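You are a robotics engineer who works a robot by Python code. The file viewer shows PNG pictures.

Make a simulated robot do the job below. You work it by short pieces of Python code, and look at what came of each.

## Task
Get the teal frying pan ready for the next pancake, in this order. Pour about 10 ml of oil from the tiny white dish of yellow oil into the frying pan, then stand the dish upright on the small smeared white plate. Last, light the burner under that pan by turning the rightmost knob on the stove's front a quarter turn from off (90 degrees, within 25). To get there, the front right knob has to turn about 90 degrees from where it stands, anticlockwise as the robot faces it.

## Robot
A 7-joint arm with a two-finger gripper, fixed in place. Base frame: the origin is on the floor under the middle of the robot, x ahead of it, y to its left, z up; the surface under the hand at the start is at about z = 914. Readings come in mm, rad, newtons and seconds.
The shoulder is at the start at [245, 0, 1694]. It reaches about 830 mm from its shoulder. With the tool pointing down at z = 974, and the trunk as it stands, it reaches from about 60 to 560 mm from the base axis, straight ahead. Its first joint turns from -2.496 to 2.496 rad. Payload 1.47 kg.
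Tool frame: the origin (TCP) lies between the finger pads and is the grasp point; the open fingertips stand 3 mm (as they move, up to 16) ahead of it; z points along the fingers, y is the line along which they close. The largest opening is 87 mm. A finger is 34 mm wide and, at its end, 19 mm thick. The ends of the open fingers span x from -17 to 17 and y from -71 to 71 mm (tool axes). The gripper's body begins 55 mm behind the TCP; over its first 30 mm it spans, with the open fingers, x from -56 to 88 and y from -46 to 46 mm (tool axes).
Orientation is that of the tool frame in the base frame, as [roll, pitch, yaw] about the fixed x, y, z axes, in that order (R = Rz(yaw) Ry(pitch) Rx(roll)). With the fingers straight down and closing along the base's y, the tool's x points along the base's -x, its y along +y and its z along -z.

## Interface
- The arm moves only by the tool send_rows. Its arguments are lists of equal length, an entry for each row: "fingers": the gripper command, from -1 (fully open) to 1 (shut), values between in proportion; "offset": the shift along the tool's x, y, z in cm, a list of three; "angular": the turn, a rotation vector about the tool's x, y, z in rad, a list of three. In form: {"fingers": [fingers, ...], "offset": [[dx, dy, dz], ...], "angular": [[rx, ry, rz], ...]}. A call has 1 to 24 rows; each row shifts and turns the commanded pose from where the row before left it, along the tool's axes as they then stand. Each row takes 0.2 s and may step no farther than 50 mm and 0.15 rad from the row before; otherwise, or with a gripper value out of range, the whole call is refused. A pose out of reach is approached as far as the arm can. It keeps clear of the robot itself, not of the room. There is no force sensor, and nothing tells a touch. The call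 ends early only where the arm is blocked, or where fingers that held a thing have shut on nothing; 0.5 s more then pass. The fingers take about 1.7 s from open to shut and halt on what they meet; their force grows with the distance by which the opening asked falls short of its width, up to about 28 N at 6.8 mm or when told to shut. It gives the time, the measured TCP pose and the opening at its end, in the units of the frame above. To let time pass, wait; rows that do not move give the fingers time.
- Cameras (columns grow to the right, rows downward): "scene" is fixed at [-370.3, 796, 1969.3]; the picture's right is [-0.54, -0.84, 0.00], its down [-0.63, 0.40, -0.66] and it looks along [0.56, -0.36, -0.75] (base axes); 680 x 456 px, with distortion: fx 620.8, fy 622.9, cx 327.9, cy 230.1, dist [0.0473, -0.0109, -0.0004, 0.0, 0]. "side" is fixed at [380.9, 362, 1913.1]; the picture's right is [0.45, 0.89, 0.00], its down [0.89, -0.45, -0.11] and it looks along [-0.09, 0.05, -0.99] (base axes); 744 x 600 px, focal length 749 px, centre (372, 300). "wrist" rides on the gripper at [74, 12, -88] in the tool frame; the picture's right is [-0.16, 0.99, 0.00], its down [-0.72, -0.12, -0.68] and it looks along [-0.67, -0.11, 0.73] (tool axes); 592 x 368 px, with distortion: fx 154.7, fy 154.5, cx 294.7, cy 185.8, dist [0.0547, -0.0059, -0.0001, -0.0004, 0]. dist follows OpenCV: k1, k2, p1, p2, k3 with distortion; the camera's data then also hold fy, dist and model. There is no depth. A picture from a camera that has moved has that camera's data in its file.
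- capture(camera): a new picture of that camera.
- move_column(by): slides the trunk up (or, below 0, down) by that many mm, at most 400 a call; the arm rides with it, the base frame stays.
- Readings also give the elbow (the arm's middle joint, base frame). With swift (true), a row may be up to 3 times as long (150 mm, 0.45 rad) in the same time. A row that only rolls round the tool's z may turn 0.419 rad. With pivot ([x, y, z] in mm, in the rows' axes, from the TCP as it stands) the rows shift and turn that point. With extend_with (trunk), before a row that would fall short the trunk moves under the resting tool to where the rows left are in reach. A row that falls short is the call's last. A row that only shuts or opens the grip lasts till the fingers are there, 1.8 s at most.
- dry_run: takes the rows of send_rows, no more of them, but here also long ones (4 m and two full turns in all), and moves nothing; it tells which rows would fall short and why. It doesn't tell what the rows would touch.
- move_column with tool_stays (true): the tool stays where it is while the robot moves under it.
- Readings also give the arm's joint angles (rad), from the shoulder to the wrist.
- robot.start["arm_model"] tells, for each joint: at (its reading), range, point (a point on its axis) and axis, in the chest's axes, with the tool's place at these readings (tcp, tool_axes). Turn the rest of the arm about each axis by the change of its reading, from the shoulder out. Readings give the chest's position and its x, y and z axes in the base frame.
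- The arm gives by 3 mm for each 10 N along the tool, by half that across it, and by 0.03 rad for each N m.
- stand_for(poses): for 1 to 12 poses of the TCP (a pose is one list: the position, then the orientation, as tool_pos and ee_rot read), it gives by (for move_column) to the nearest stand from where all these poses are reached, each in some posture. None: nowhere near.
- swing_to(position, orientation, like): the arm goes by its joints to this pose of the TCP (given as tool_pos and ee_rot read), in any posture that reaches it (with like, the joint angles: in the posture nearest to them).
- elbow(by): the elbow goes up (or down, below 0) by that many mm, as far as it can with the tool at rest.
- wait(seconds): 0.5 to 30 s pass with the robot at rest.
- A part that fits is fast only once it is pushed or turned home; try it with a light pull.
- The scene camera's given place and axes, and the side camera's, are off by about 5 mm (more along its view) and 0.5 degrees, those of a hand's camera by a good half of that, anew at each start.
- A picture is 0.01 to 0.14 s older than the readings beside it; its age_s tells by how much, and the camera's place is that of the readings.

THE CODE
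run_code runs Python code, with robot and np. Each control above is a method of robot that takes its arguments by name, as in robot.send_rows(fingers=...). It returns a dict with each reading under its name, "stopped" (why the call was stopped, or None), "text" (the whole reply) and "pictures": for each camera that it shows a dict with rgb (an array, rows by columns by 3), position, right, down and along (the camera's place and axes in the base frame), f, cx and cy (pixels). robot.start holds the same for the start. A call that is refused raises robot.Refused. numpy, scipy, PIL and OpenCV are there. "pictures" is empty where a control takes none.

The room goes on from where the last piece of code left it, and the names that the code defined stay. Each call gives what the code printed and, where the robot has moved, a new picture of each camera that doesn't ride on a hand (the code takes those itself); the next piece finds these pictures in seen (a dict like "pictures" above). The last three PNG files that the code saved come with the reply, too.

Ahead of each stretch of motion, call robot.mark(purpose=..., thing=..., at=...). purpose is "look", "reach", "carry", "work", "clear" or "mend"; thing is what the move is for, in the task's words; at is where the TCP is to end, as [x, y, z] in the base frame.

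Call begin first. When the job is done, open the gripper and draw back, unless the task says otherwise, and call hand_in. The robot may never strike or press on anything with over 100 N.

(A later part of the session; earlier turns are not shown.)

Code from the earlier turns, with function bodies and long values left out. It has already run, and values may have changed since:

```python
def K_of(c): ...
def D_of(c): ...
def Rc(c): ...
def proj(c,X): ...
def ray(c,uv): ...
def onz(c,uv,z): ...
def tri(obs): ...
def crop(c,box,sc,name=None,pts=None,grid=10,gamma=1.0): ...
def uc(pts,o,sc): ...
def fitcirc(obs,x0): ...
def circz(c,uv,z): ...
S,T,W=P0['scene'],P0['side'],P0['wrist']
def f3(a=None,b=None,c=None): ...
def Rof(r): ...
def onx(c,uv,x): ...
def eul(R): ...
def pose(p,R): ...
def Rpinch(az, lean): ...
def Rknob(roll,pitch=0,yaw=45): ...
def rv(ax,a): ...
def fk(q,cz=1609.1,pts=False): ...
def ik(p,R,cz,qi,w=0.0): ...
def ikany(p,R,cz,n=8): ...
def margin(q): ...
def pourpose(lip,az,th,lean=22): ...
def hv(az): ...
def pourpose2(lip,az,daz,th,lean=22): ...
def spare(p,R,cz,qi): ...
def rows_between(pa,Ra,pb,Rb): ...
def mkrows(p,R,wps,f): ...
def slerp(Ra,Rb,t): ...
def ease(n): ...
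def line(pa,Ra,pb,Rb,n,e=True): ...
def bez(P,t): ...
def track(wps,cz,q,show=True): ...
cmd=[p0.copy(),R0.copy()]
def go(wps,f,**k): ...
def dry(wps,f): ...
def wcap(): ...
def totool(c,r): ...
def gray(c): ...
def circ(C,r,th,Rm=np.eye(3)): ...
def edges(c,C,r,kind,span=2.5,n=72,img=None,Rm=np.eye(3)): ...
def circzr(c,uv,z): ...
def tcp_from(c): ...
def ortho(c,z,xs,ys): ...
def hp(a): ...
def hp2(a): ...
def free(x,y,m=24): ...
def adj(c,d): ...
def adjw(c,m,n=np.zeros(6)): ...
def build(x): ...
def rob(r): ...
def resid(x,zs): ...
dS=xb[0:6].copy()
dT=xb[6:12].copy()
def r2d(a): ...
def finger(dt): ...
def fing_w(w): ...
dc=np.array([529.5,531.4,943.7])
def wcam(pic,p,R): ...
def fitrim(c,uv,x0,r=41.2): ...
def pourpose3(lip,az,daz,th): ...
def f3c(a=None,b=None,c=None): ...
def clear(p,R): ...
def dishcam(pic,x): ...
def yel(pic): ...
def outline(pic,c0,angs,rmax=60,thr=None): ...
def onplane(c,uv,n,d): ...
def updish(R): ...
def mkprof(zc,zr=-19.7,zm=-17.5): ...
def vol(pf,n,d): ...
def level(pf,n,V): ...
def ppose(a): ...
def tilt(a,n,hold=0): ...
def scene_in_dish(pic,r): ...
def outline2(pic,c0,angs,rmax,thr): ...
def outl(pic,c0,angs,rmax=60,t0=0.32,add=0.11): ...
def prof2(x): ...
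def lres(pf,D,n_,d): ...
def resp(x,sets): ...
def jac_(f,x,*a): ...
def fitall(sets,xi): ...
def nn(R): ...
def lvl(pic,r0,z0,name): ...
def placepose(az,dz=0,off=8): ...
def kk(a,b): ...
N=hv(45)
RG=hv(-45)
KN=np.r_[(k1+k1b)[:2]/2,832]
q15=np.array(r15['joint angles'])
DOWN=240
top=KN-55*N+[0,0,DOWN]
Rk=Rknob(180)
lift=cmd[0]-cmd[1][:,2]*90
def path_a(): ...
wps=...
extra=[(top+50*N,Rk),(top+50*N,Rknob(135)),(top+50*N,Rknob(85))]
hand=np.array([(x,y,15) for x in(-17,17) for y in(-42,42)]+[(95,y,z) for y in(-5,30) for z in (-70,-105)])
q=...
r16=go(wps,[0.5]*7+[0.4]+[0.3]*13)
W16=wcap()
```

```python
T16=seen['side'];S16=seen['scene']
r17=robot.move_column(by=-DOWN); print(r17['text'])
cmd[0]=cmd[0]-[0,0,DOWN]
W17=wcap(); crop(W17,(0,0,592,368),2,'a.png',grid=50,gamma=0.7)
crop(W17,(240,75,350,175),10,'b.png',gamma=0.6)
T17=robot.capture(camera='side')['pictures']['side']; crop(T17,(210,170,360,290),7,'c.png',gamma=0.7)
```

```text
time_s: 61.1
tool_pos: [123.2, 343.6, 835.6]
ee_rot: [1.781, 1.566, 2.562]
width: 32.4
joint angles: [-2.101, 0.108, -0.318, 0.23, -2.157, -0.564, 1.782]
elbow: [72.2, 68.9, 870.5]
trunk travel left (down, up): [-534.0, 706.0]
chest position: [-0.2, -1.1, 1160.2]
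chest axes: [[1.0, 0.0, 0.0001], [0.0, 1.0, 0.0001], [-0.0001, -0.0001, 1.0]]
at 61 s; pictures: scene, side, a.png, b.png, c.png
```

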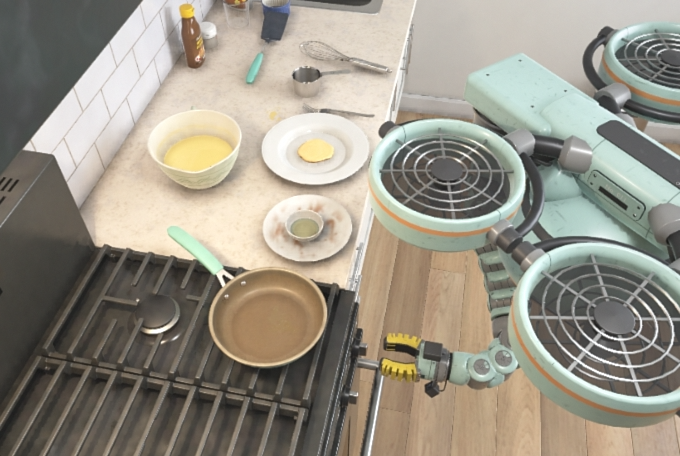

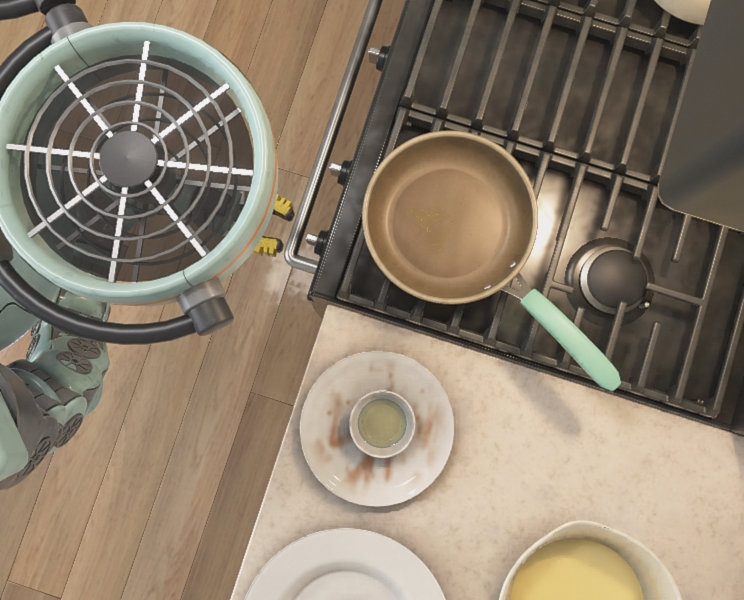

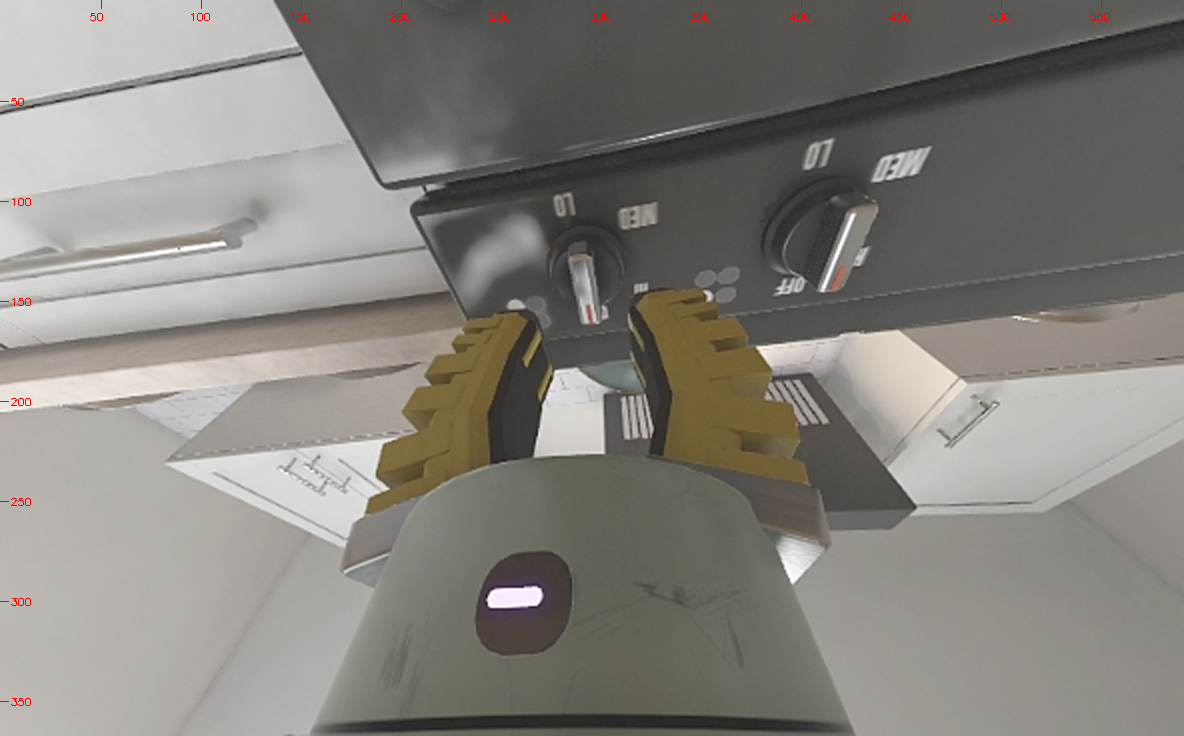

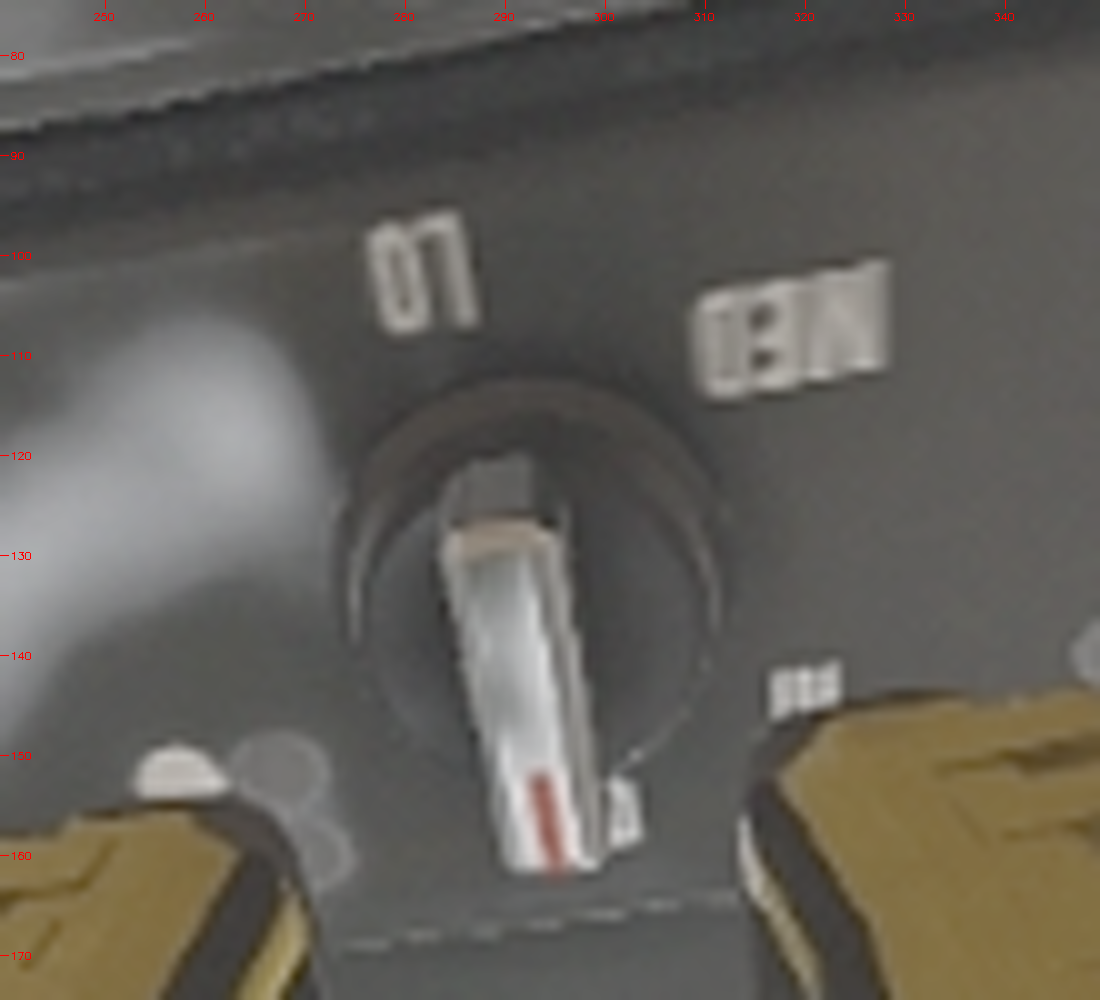

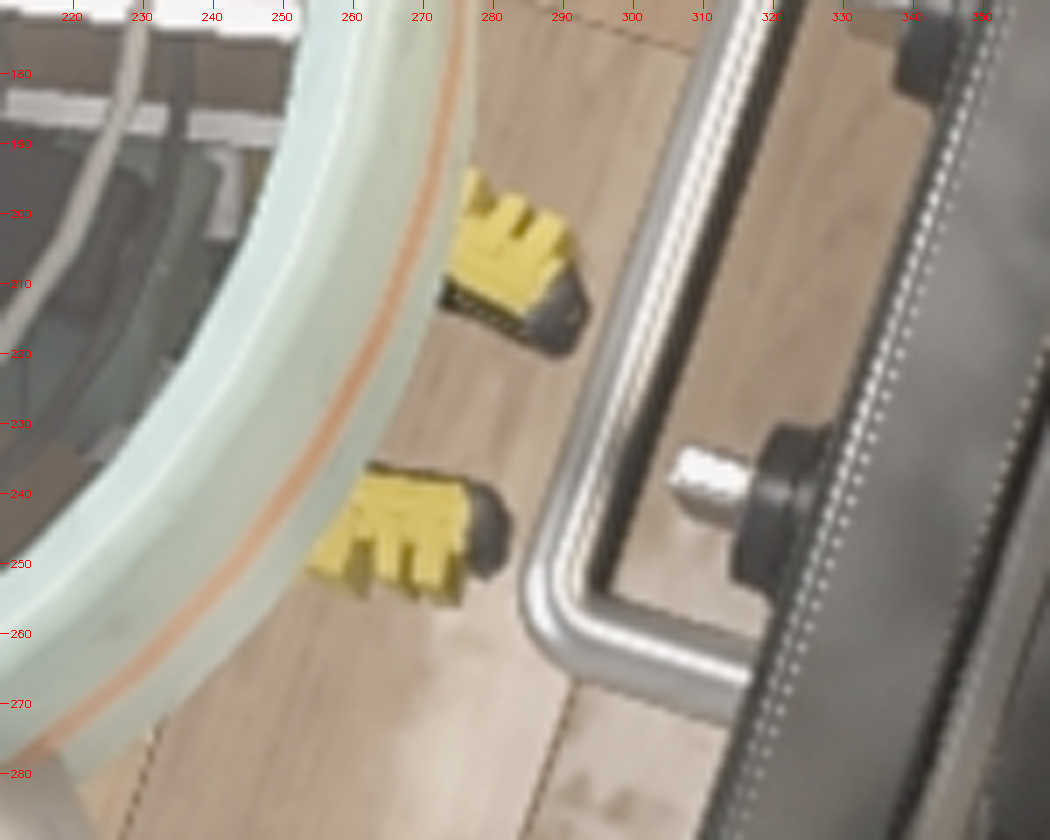

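```python
ct=wcam(W17,np.zeros(3),np.eye(3))
bar=uc([(500,528),(555,873),(445,545),(555,535),(508,865),(598,862)],(240,75),10)
basef=uc([(366,640),(400,550),(440,510),(620,520),(690,580),(708,655),(680,720),(632,758),(400,720),(450,765)],(240,75),10)
skirt=uc([(335,570),(380,440),(530,368),(680,440),(733,570)],(240,75),10)
bar2=np.array([(862,203),(828,291)])/2-.25
for z in (44,47,50):
    X=onz(ct,bar,z); X2=onz(ct,bar2,z); print(z,np.round(X[:,:2],1).tolist(),np.round(X2[:,:2],1).tolist())
for z in (60,63,66): print(z,np.round(circzr(ct,basef,z)[0],1),np.round(circzr(ct,skirt,z+15)[0],1))
Tt=totool(adj(T17,dT),{'ee_rot':r17['ee_rot'],'tool_pos':cmd[0]})
print(np.round(onx(Tt,uc([(590,315),(560,350),(512,530),(480,482),(672,465),(752,490)],(210,170),7),-15),1))
print(np.round(onx(Tt,uc([(775,430),(730,578),(830,430),(775,600)],(210,170),7),0),1))
St=totool(adj(seen['scene'],dS),{'ee_rot':r17['ee_rot'],'tool_pos':cmd[0]})
print(tri([(ct,bar[1]),(Tt,uc((672,465),(210,170),7)),(St,uc((294,408),(335,300),9))]))
print('oven handle',np.round(cmd[1].T@(np.array([148.9,337.3,739.1])-cmd[0]),1))
```

```text
44 [[20.2, -0.6], [-14.7, -1.4], [19.5, -5.5], [18.9, 3.9], [-13.0, -5.9], [-14.1, 3.0]] [[21.3, 105.5], [-14.7, 106.7]]
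47 [[19.0, -0.9], [-16.7, -1.7], [18.3, -5.9], [17.7, 3.7], [-15.0, -6.3], [-16.1, 2.8]] [[20.1, 107.7], [-16.7, 108.9]]
50 [[17.8, -1.2], [-18.7, -2.0], [17.1, -6.3], [16.4, 3.5], [-17.0, -6.7], [-18.1, 2.6]] [[18.9, 109.9], [-18.7, 111.1]]
60 [ 1.5 -0.6 16.4] [ 1.5 -1.1 21.2]
63 [ 0.  -0.9 16.7] [ 0.2 -1.3 21.6]
66 [-1.5 -1.1 17. ] [-1.1 -1.6 22. ]
[[-15.   24.7  19.4]
 [-15.   15.8  15.8]
 [-15.  -23.1  18.6]
 [-15.  -15.6   9.1]
 [-15.    0.1  45.6]
 [-15.    0.3  63. ]]
[[  0.   16.2  61.6]
 [  0.  -16.5  62.7]
 [  0.   19.8  72.5]
 [  0.  -17.9  73.1]]
(array([-16.15781304,  -0.89419844,  45.82184895]), [array([0.7, 0.1]), array([-0.2,  0.6]), array([-0. ,  0.1])])
oven handle [ 96.9 -21.4  15.1]
at 61 s; pictures: none, as the robot has not moved
```

```python
pk=cmd[0]+cmd[1]@np.array([0.6,-0.8,45.5])
wps=line(cmd[0],cmd[1],pk,Rk,7)
print(dry(wps+[(pk,Rknob(135)),(pk,Rknob(88))],0.5))
robot.mark(purpose='reach',thing='rightmost knob on the stove front',at=[float(v) for v in pk])
r18=go(wps+[wps[-1]],[0.3,0.35,0.4,0.45,0.5,0.5,0.5,1])
W18=wcap(); crop(W18,(200,90,400,240),6,'a.png',gamma=0.6)
T18=robot.capture(camera='side')['pictures']['side']; crop(T18,(250,180,370,290),8,'c.png',gamma=0.7)
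```

```text
every row is in reach
time_s: 63.6
tool_pos: [154.0, 372.6, 836.2]
ee_rot: [1.623, 1.565, 2.402]
width: 3.4
joint angles: [-2.039, 0.101, -0.279, 0.253, -2.115, -0.515, 1.751]
elbow: [89.1, 87.0, 863.5]
joints allow a turn about the tool's z of: [1.222, -4.887]
trunk travel left (down, up): [-534.0, 706.0]
chest position: [0.4, -0.3, 1158.5]
chest axes: [[1.0, 0.0, -0.0004], [0.0, 1.0, -0.0006], [0.0004, 0.0006, 1.0]] | stopped None
err [-1.8 -0.7  0.8] [ 0.004  0.004 -0.006]
at 64 s; pictures: scene, side, a.png, c.png
```

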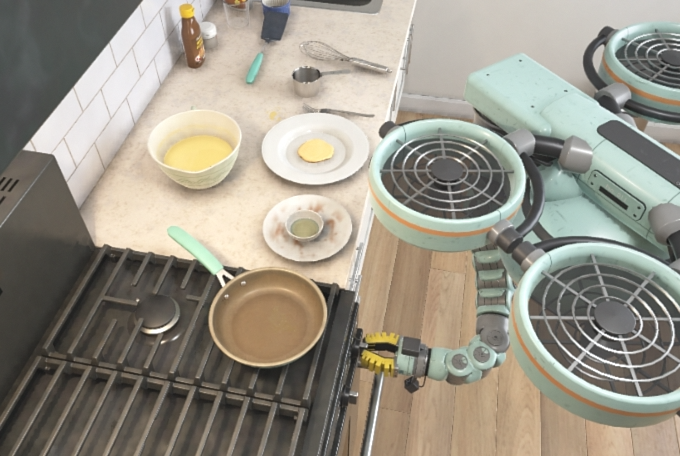

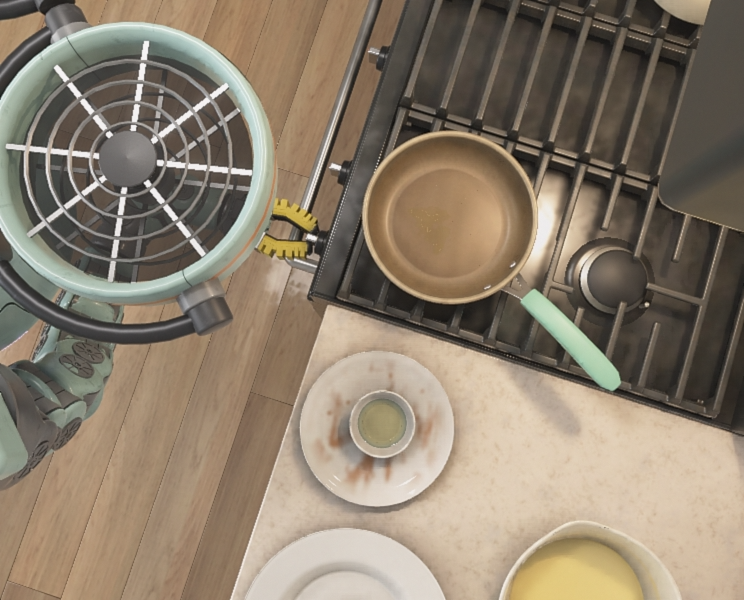

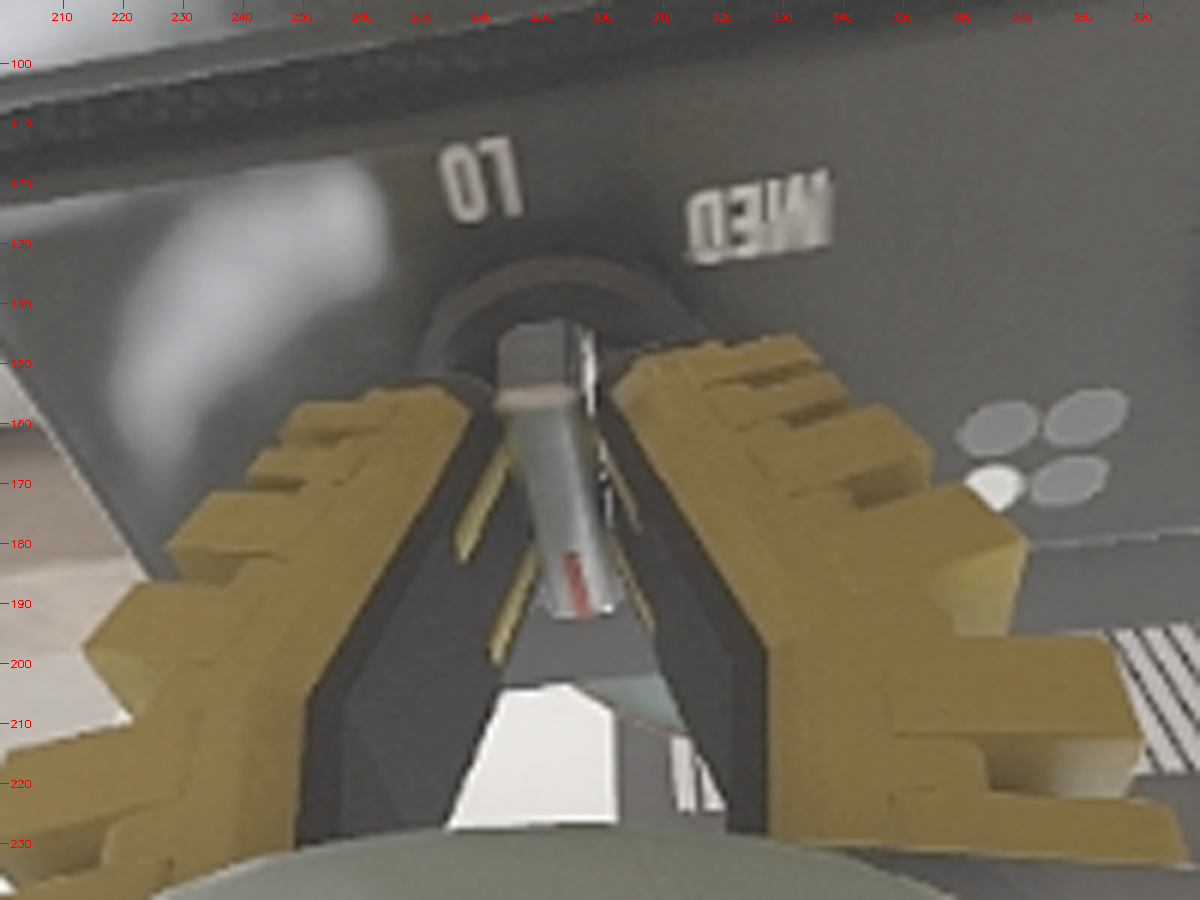

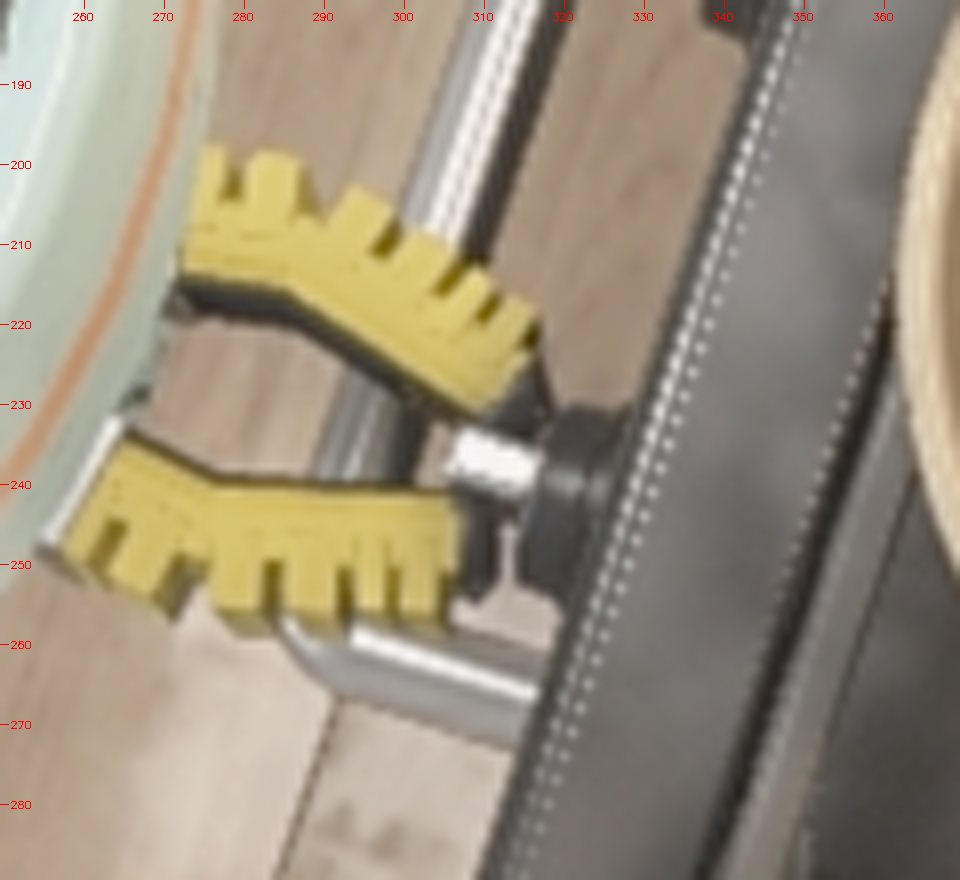

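```python
robot.mark(purpose='work',thing='turn the rightmost knob a quarter turn anticlockwise',at=[float(v) for v in pk])
r19=go([(pk+N*1.0*min(1,a/10),Rknob(180-a)) for a in (3,9,16,22)],1)
W19=wcap(); crop(W19,(200,90,400,240),6,'a.png',gamma=0.6)
```

```text
time_s: 64.7
tool_pos: [154.4, 372.6, 836.3]
ee_rot: [-1.569, 1.191, -0.787]
width: 4.5
joint angles: [-1.998, 0.096, -0.3, 0.251, -2.162, -0.51, 1.377]
elbow: [85.9, 85.9, 865.9]
joints allow a turn about the tool's z of: [1.745, -4.538]
trunk travel left (down, up): [-534.0, 706.0]
chest position: [0.1, -0.6, 1158.5]
chest axes: [[1.0, 0.0, -0.0008], [0.0, 1.0, -0.001], [0.0008, 0.001, 1.0]] | stopped None
err [-2.1 -1.4  0.9] [ 0.003  0.002 -0.003]
at 65 s; pictures: scene, side, a.png
```

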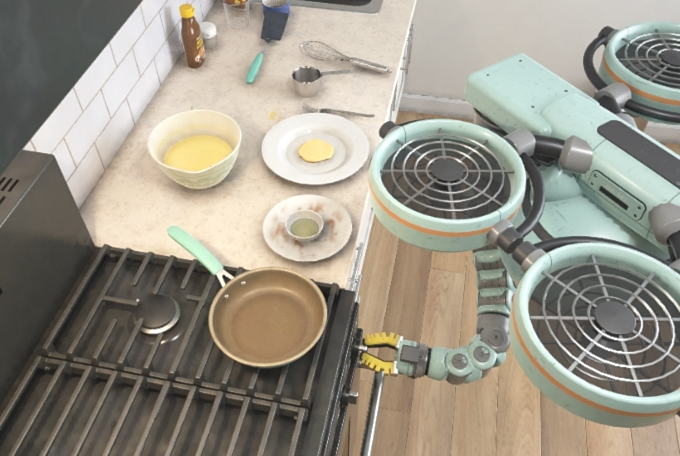

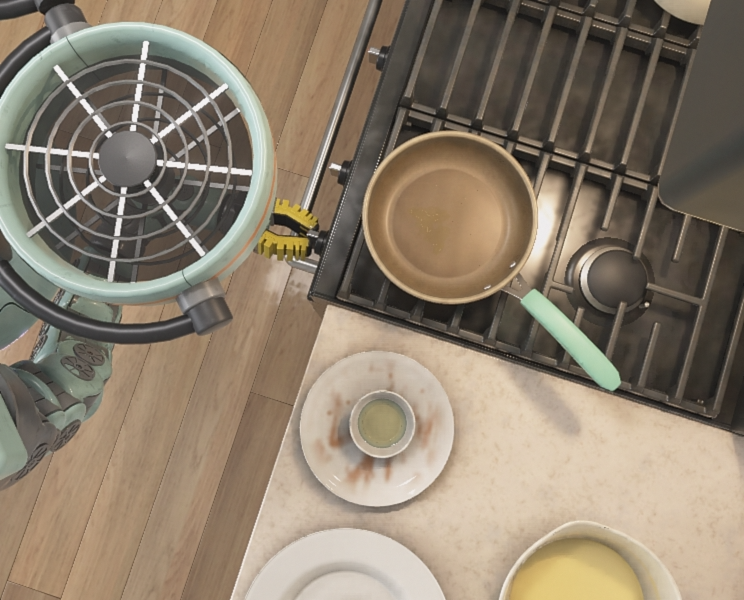

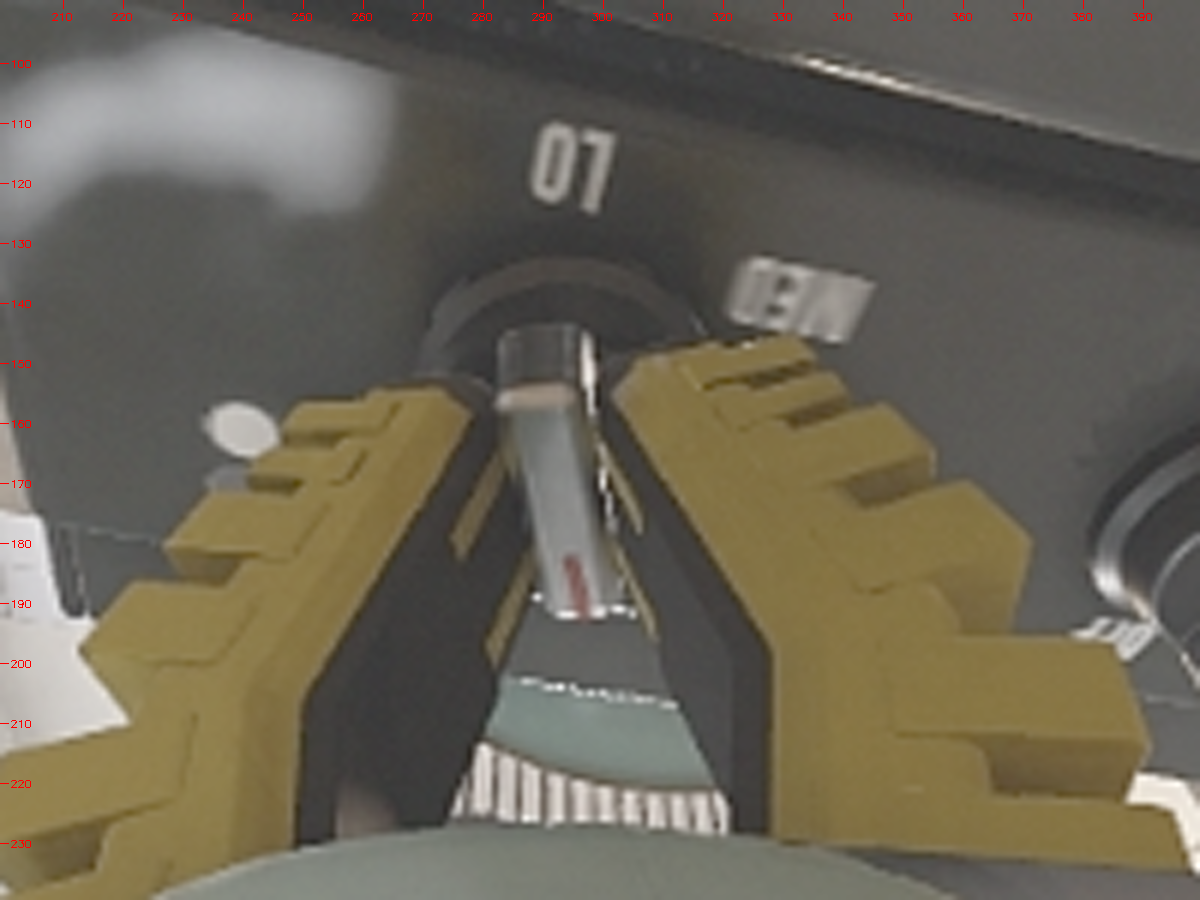

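```python
r20=go([(pk,Rknob(180-a)) for a in (26,33,41,49,57,65,73,80,86,90,91)],1)
W20=wcap(); crop(W20,(0,0,592,368),2,'a.png',grid=50,gamma=0.7)
S20=robot.capture(camera='scene')['pictures']['scene']; crop(S20,(190,250,450,420),5,'b.png',grid=20,gamma=0.8)
```

```text
time_s: 67.2
tool_pos: [154.4, 370.6, 835.3]
ee_rot: [-1.568, -0.009, -0.786]
width: 2.4
joint angles: [-1.862, 0.086, -0.367, 0.23, -2.318, -0.503, 0.225]
elbow: [83.7, 84.4, 872.0]
joints allow a turn about the tool's z of: [2.793, -3.316]
trunk travel left (down, up): [-534.0, 706.0]
chest position: [0.8, -0.3, 1158.5]
chest axes: [[1.0, 0.0, 0.0002], [0.0, 1.0, -0.0007], [-0.0002, 0.0007, 1.0]] | stopped None
err [-1.4 -2.7 -0.1] [ 0.008  0.004 -0.001]
at 67 s; pictures: scene, side, a.png, b.png
```

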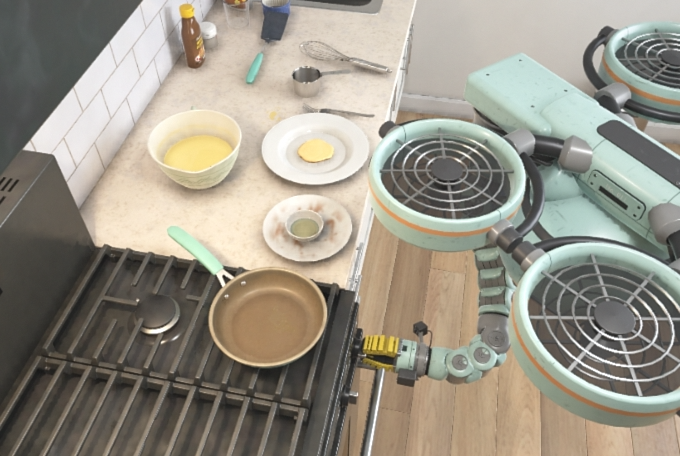

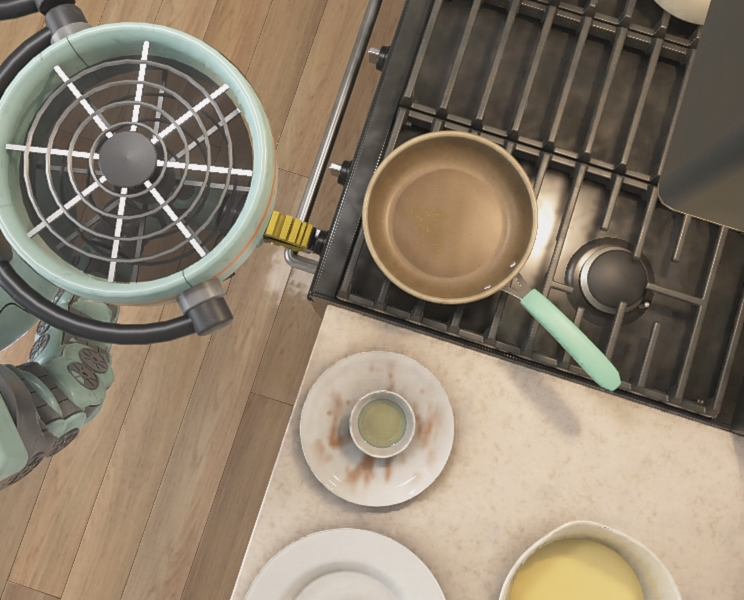

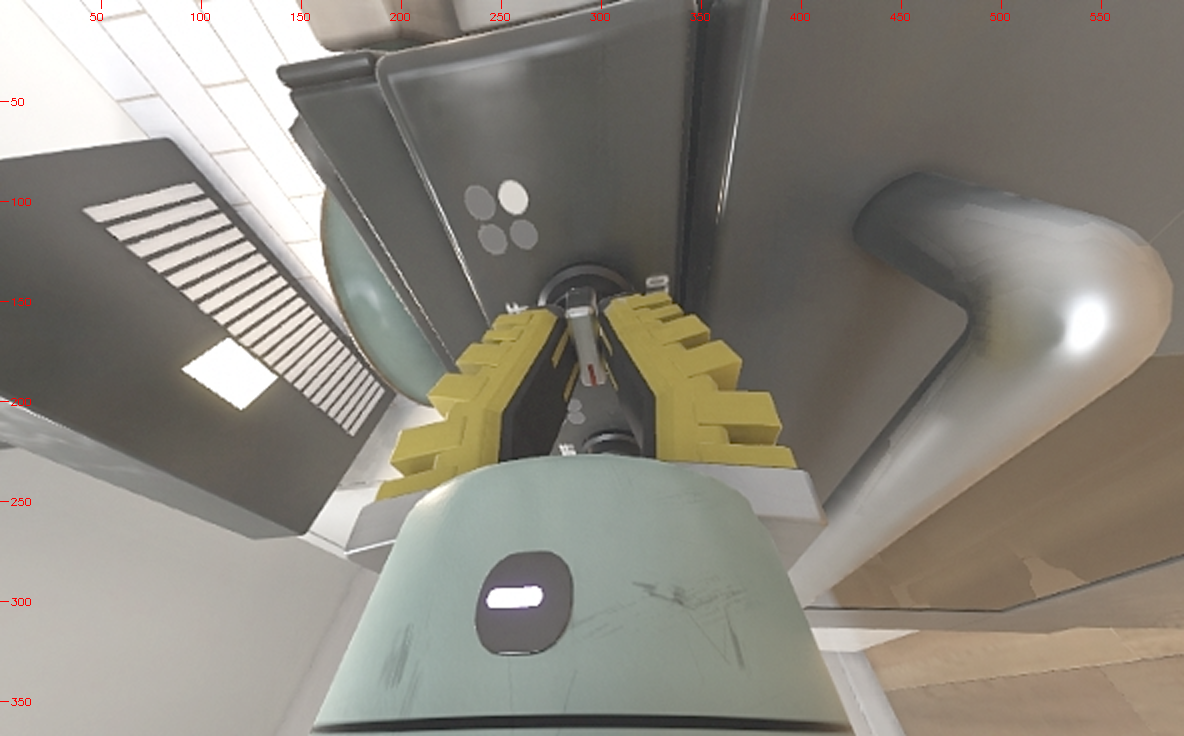

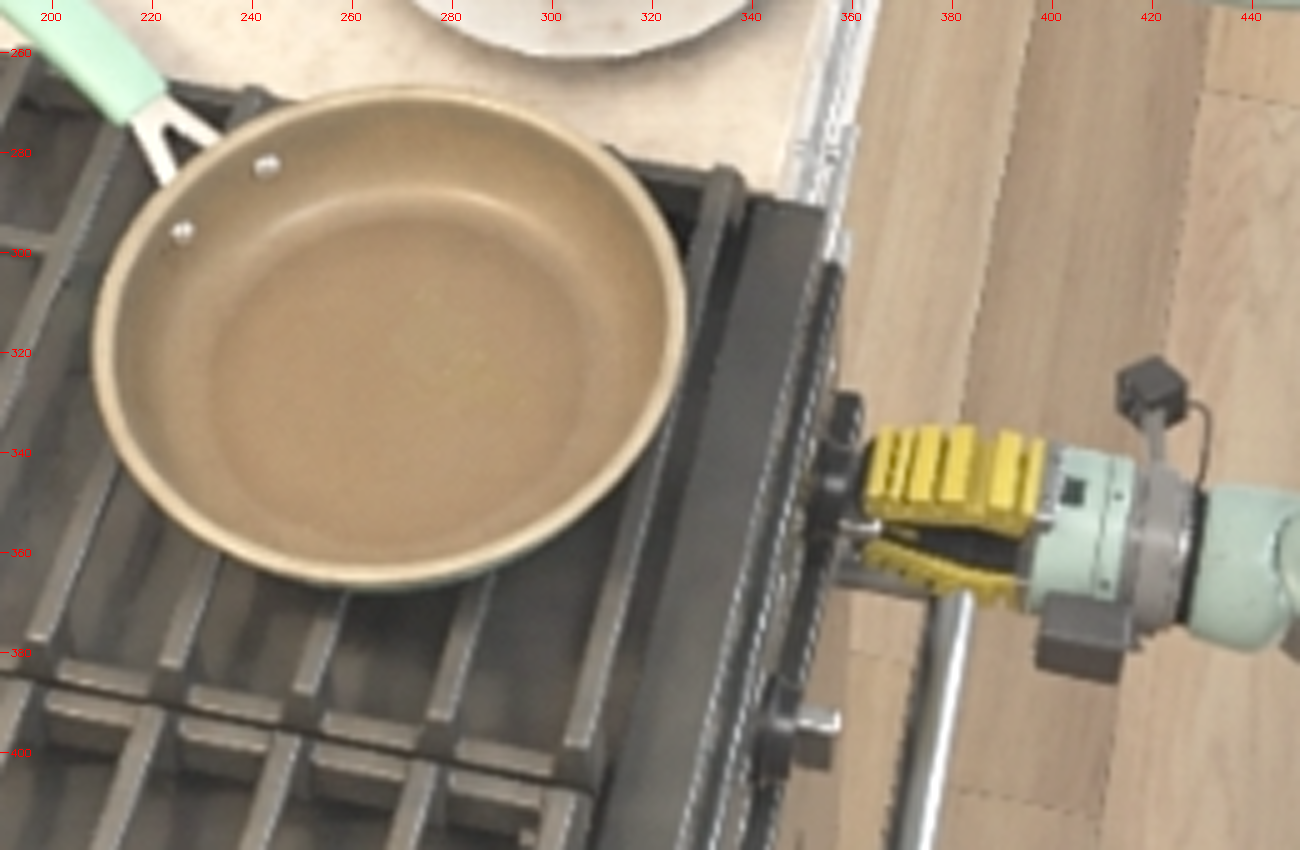

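```python
pend=pk-90*N+[0,0,30]
wps=[(cmd[0].copy(),cmd[1])]+[(bez([pk,pk-45*N,pend],t),cmd[1]) for t in ease(11)]
fs=[0.3,0.3,0.3,0.25,0.15,0,-0.2,-0.4,-0.6,-0.8,-1,-1]
d=dry(wps,fs); print(d)
if d.startswith('every'):
    robot.mark(purpose='clear',thing='rightmost knob on the stove front',at=[float(v) for v in pend])
    r21=go(wps,fs)
    W21=wcap(); crop(W21,(180,40,400,200),6,'a.png',gamma=0.7)
    T21=robot.capture(camera='side')['pictures']['side']; crop(T21,(270,110,570,520),3,'b.png',grid=20,gamma=0.8)
```

```text
every row is in reach
time_s: 70.3
tool_pos: [92.0, 308.2, 864.2]
ee_rot: [-1.574, -0.015, -0.785]
width: 86.8
joint angles: [-2.011, 0.091, -0.461, 0.215, -2.424, -0.593, 0.169]
elbow: [47.8, 39.6, 891.6]
joints allow a turn about the tool's z of: [2.967, -3.316]
trunk travel left (down, up): [-534.0, 706.0]
chest position: [0.6, 0.1, 1158.5]
chest axes: [[1.0, 0.0, -0.0001], [0.0, 1.0, -0.0001], [0.0001, 0.0001, 1.0]] | stopped None
err [-0.2 -1.5 -1.2] [-0.001  0.004  0.   ]
at 70 s; pictures: scene, side, a.png, b.png
```

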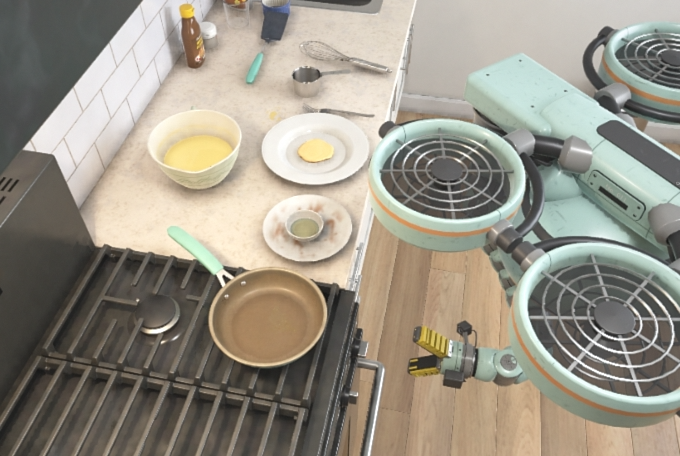

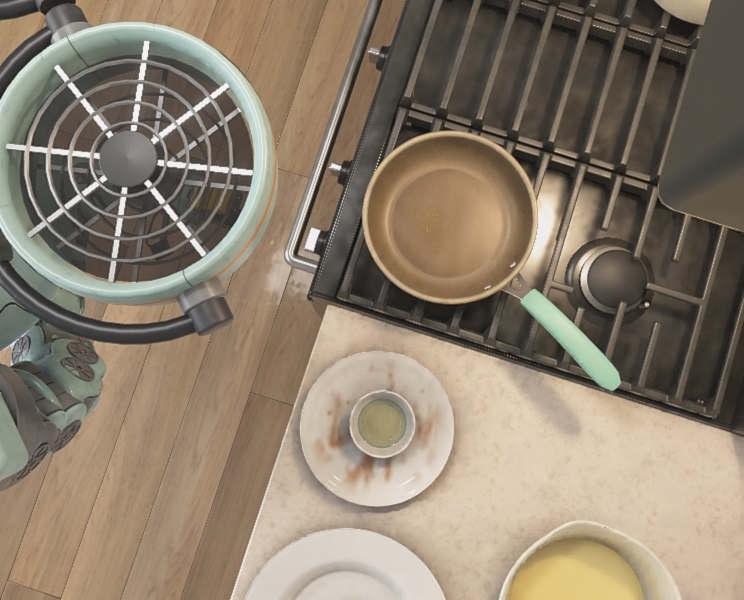

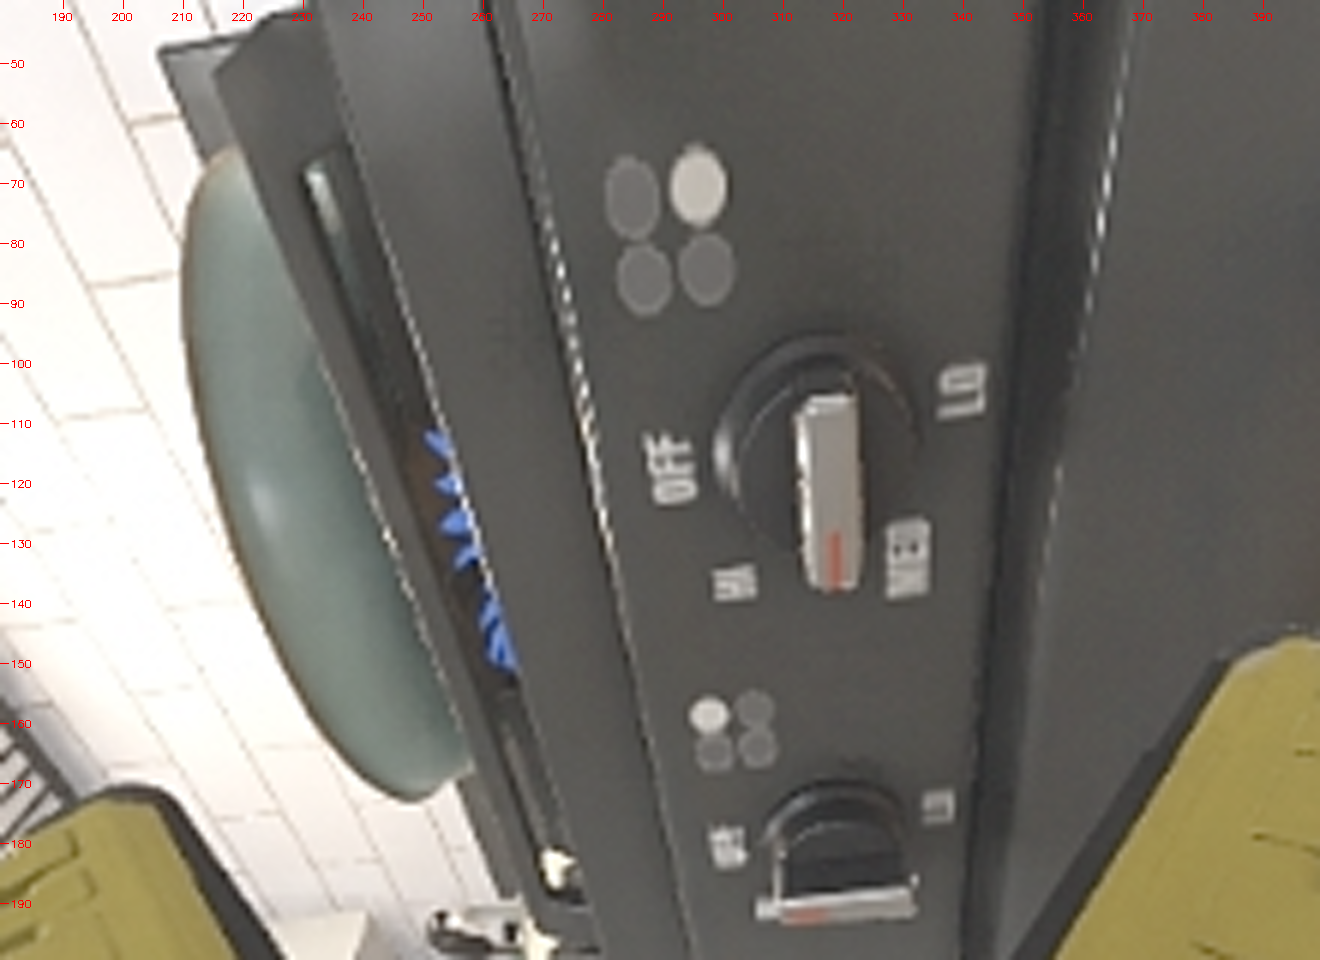

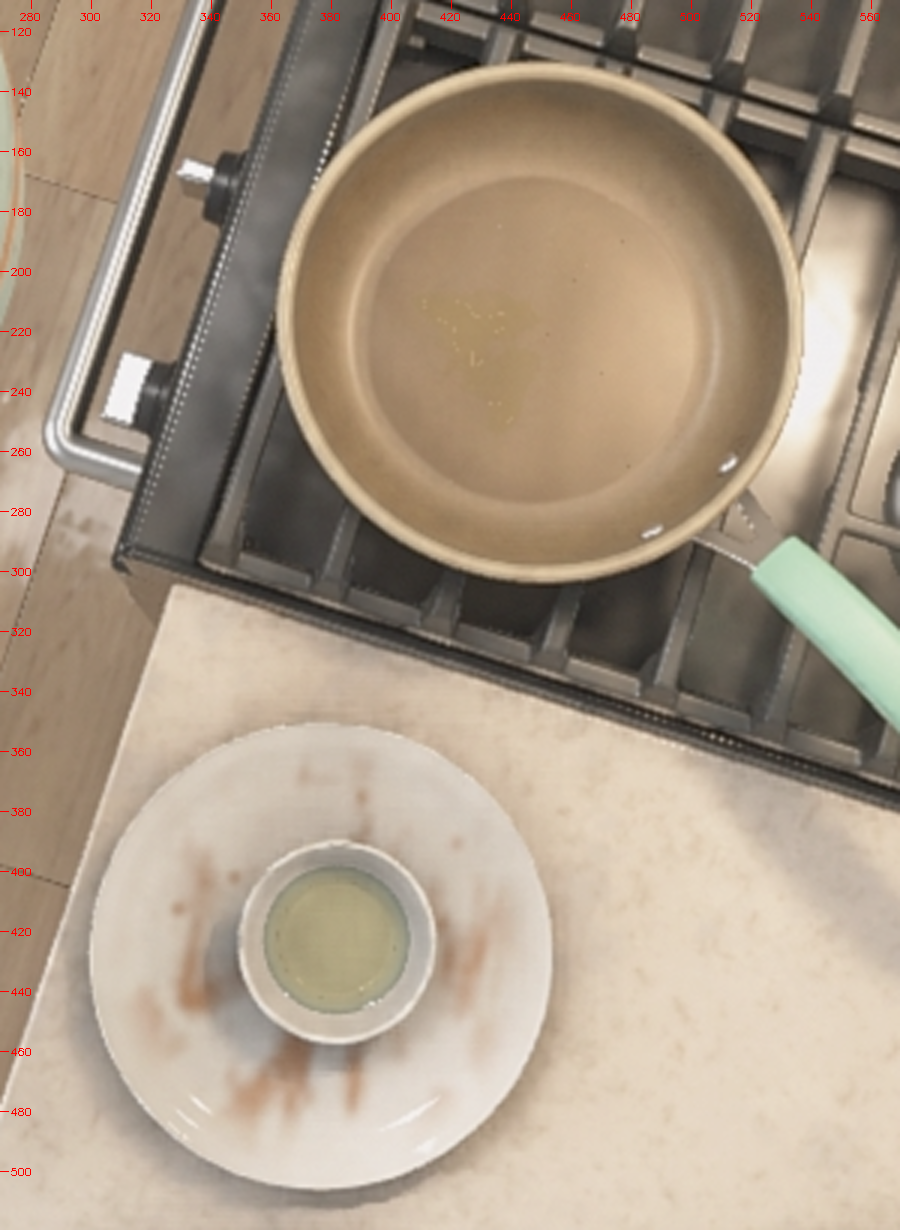

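```python
c21=wcam(W21,np.array(r21['tool_pos']),Rof(r21))
X=onplane(c21,uc([(832,402),(836,588),(912,901),(762,918)],(180,40),6),N,375.2)
for a,b in ((0,1),(2,3)):
    v=X[b]-X[a]; print('knob angle anticlockwise from up',round(np.degrees(np.arctan2(-v@RG,v[2])),1))
def both(Tp,Sp,Cc,ro,dz):
    t=adj(Tp,dT); x,_=circzr(t,edges(t,Cc,41,'max',span=4),Cc[2]); x,_=circzr(t,edges(t,[x[0],x[1],Cc[2]],41,'max',span=2.5),Cc[2])
    y,_=circzr(t,edges(t,[x[0],x[1],Cc[2]-dz],ro,'up',span=3,img=Tp['rgb'][:,:,2].astype(float)),Cc[2]-dz); print(np.round(x,1),np.round(y,1))
both(T,S,dc,35.2,12.5); both(T21,None,np.array([437.5,351,950.5]),32,17)
```

```text
knob angle anticlockwise from up 89.3
knob angle anticlockwise from up 0.9
[529.2 531.3  40.9] [529.6 531.6  35.3]
[438.3 351.4  41. ] [438.7 351.3  31.9]
at 70 s; pictures: none, as the robot has not moved
```

Request:
hand_in()

```text
Handed in.
```

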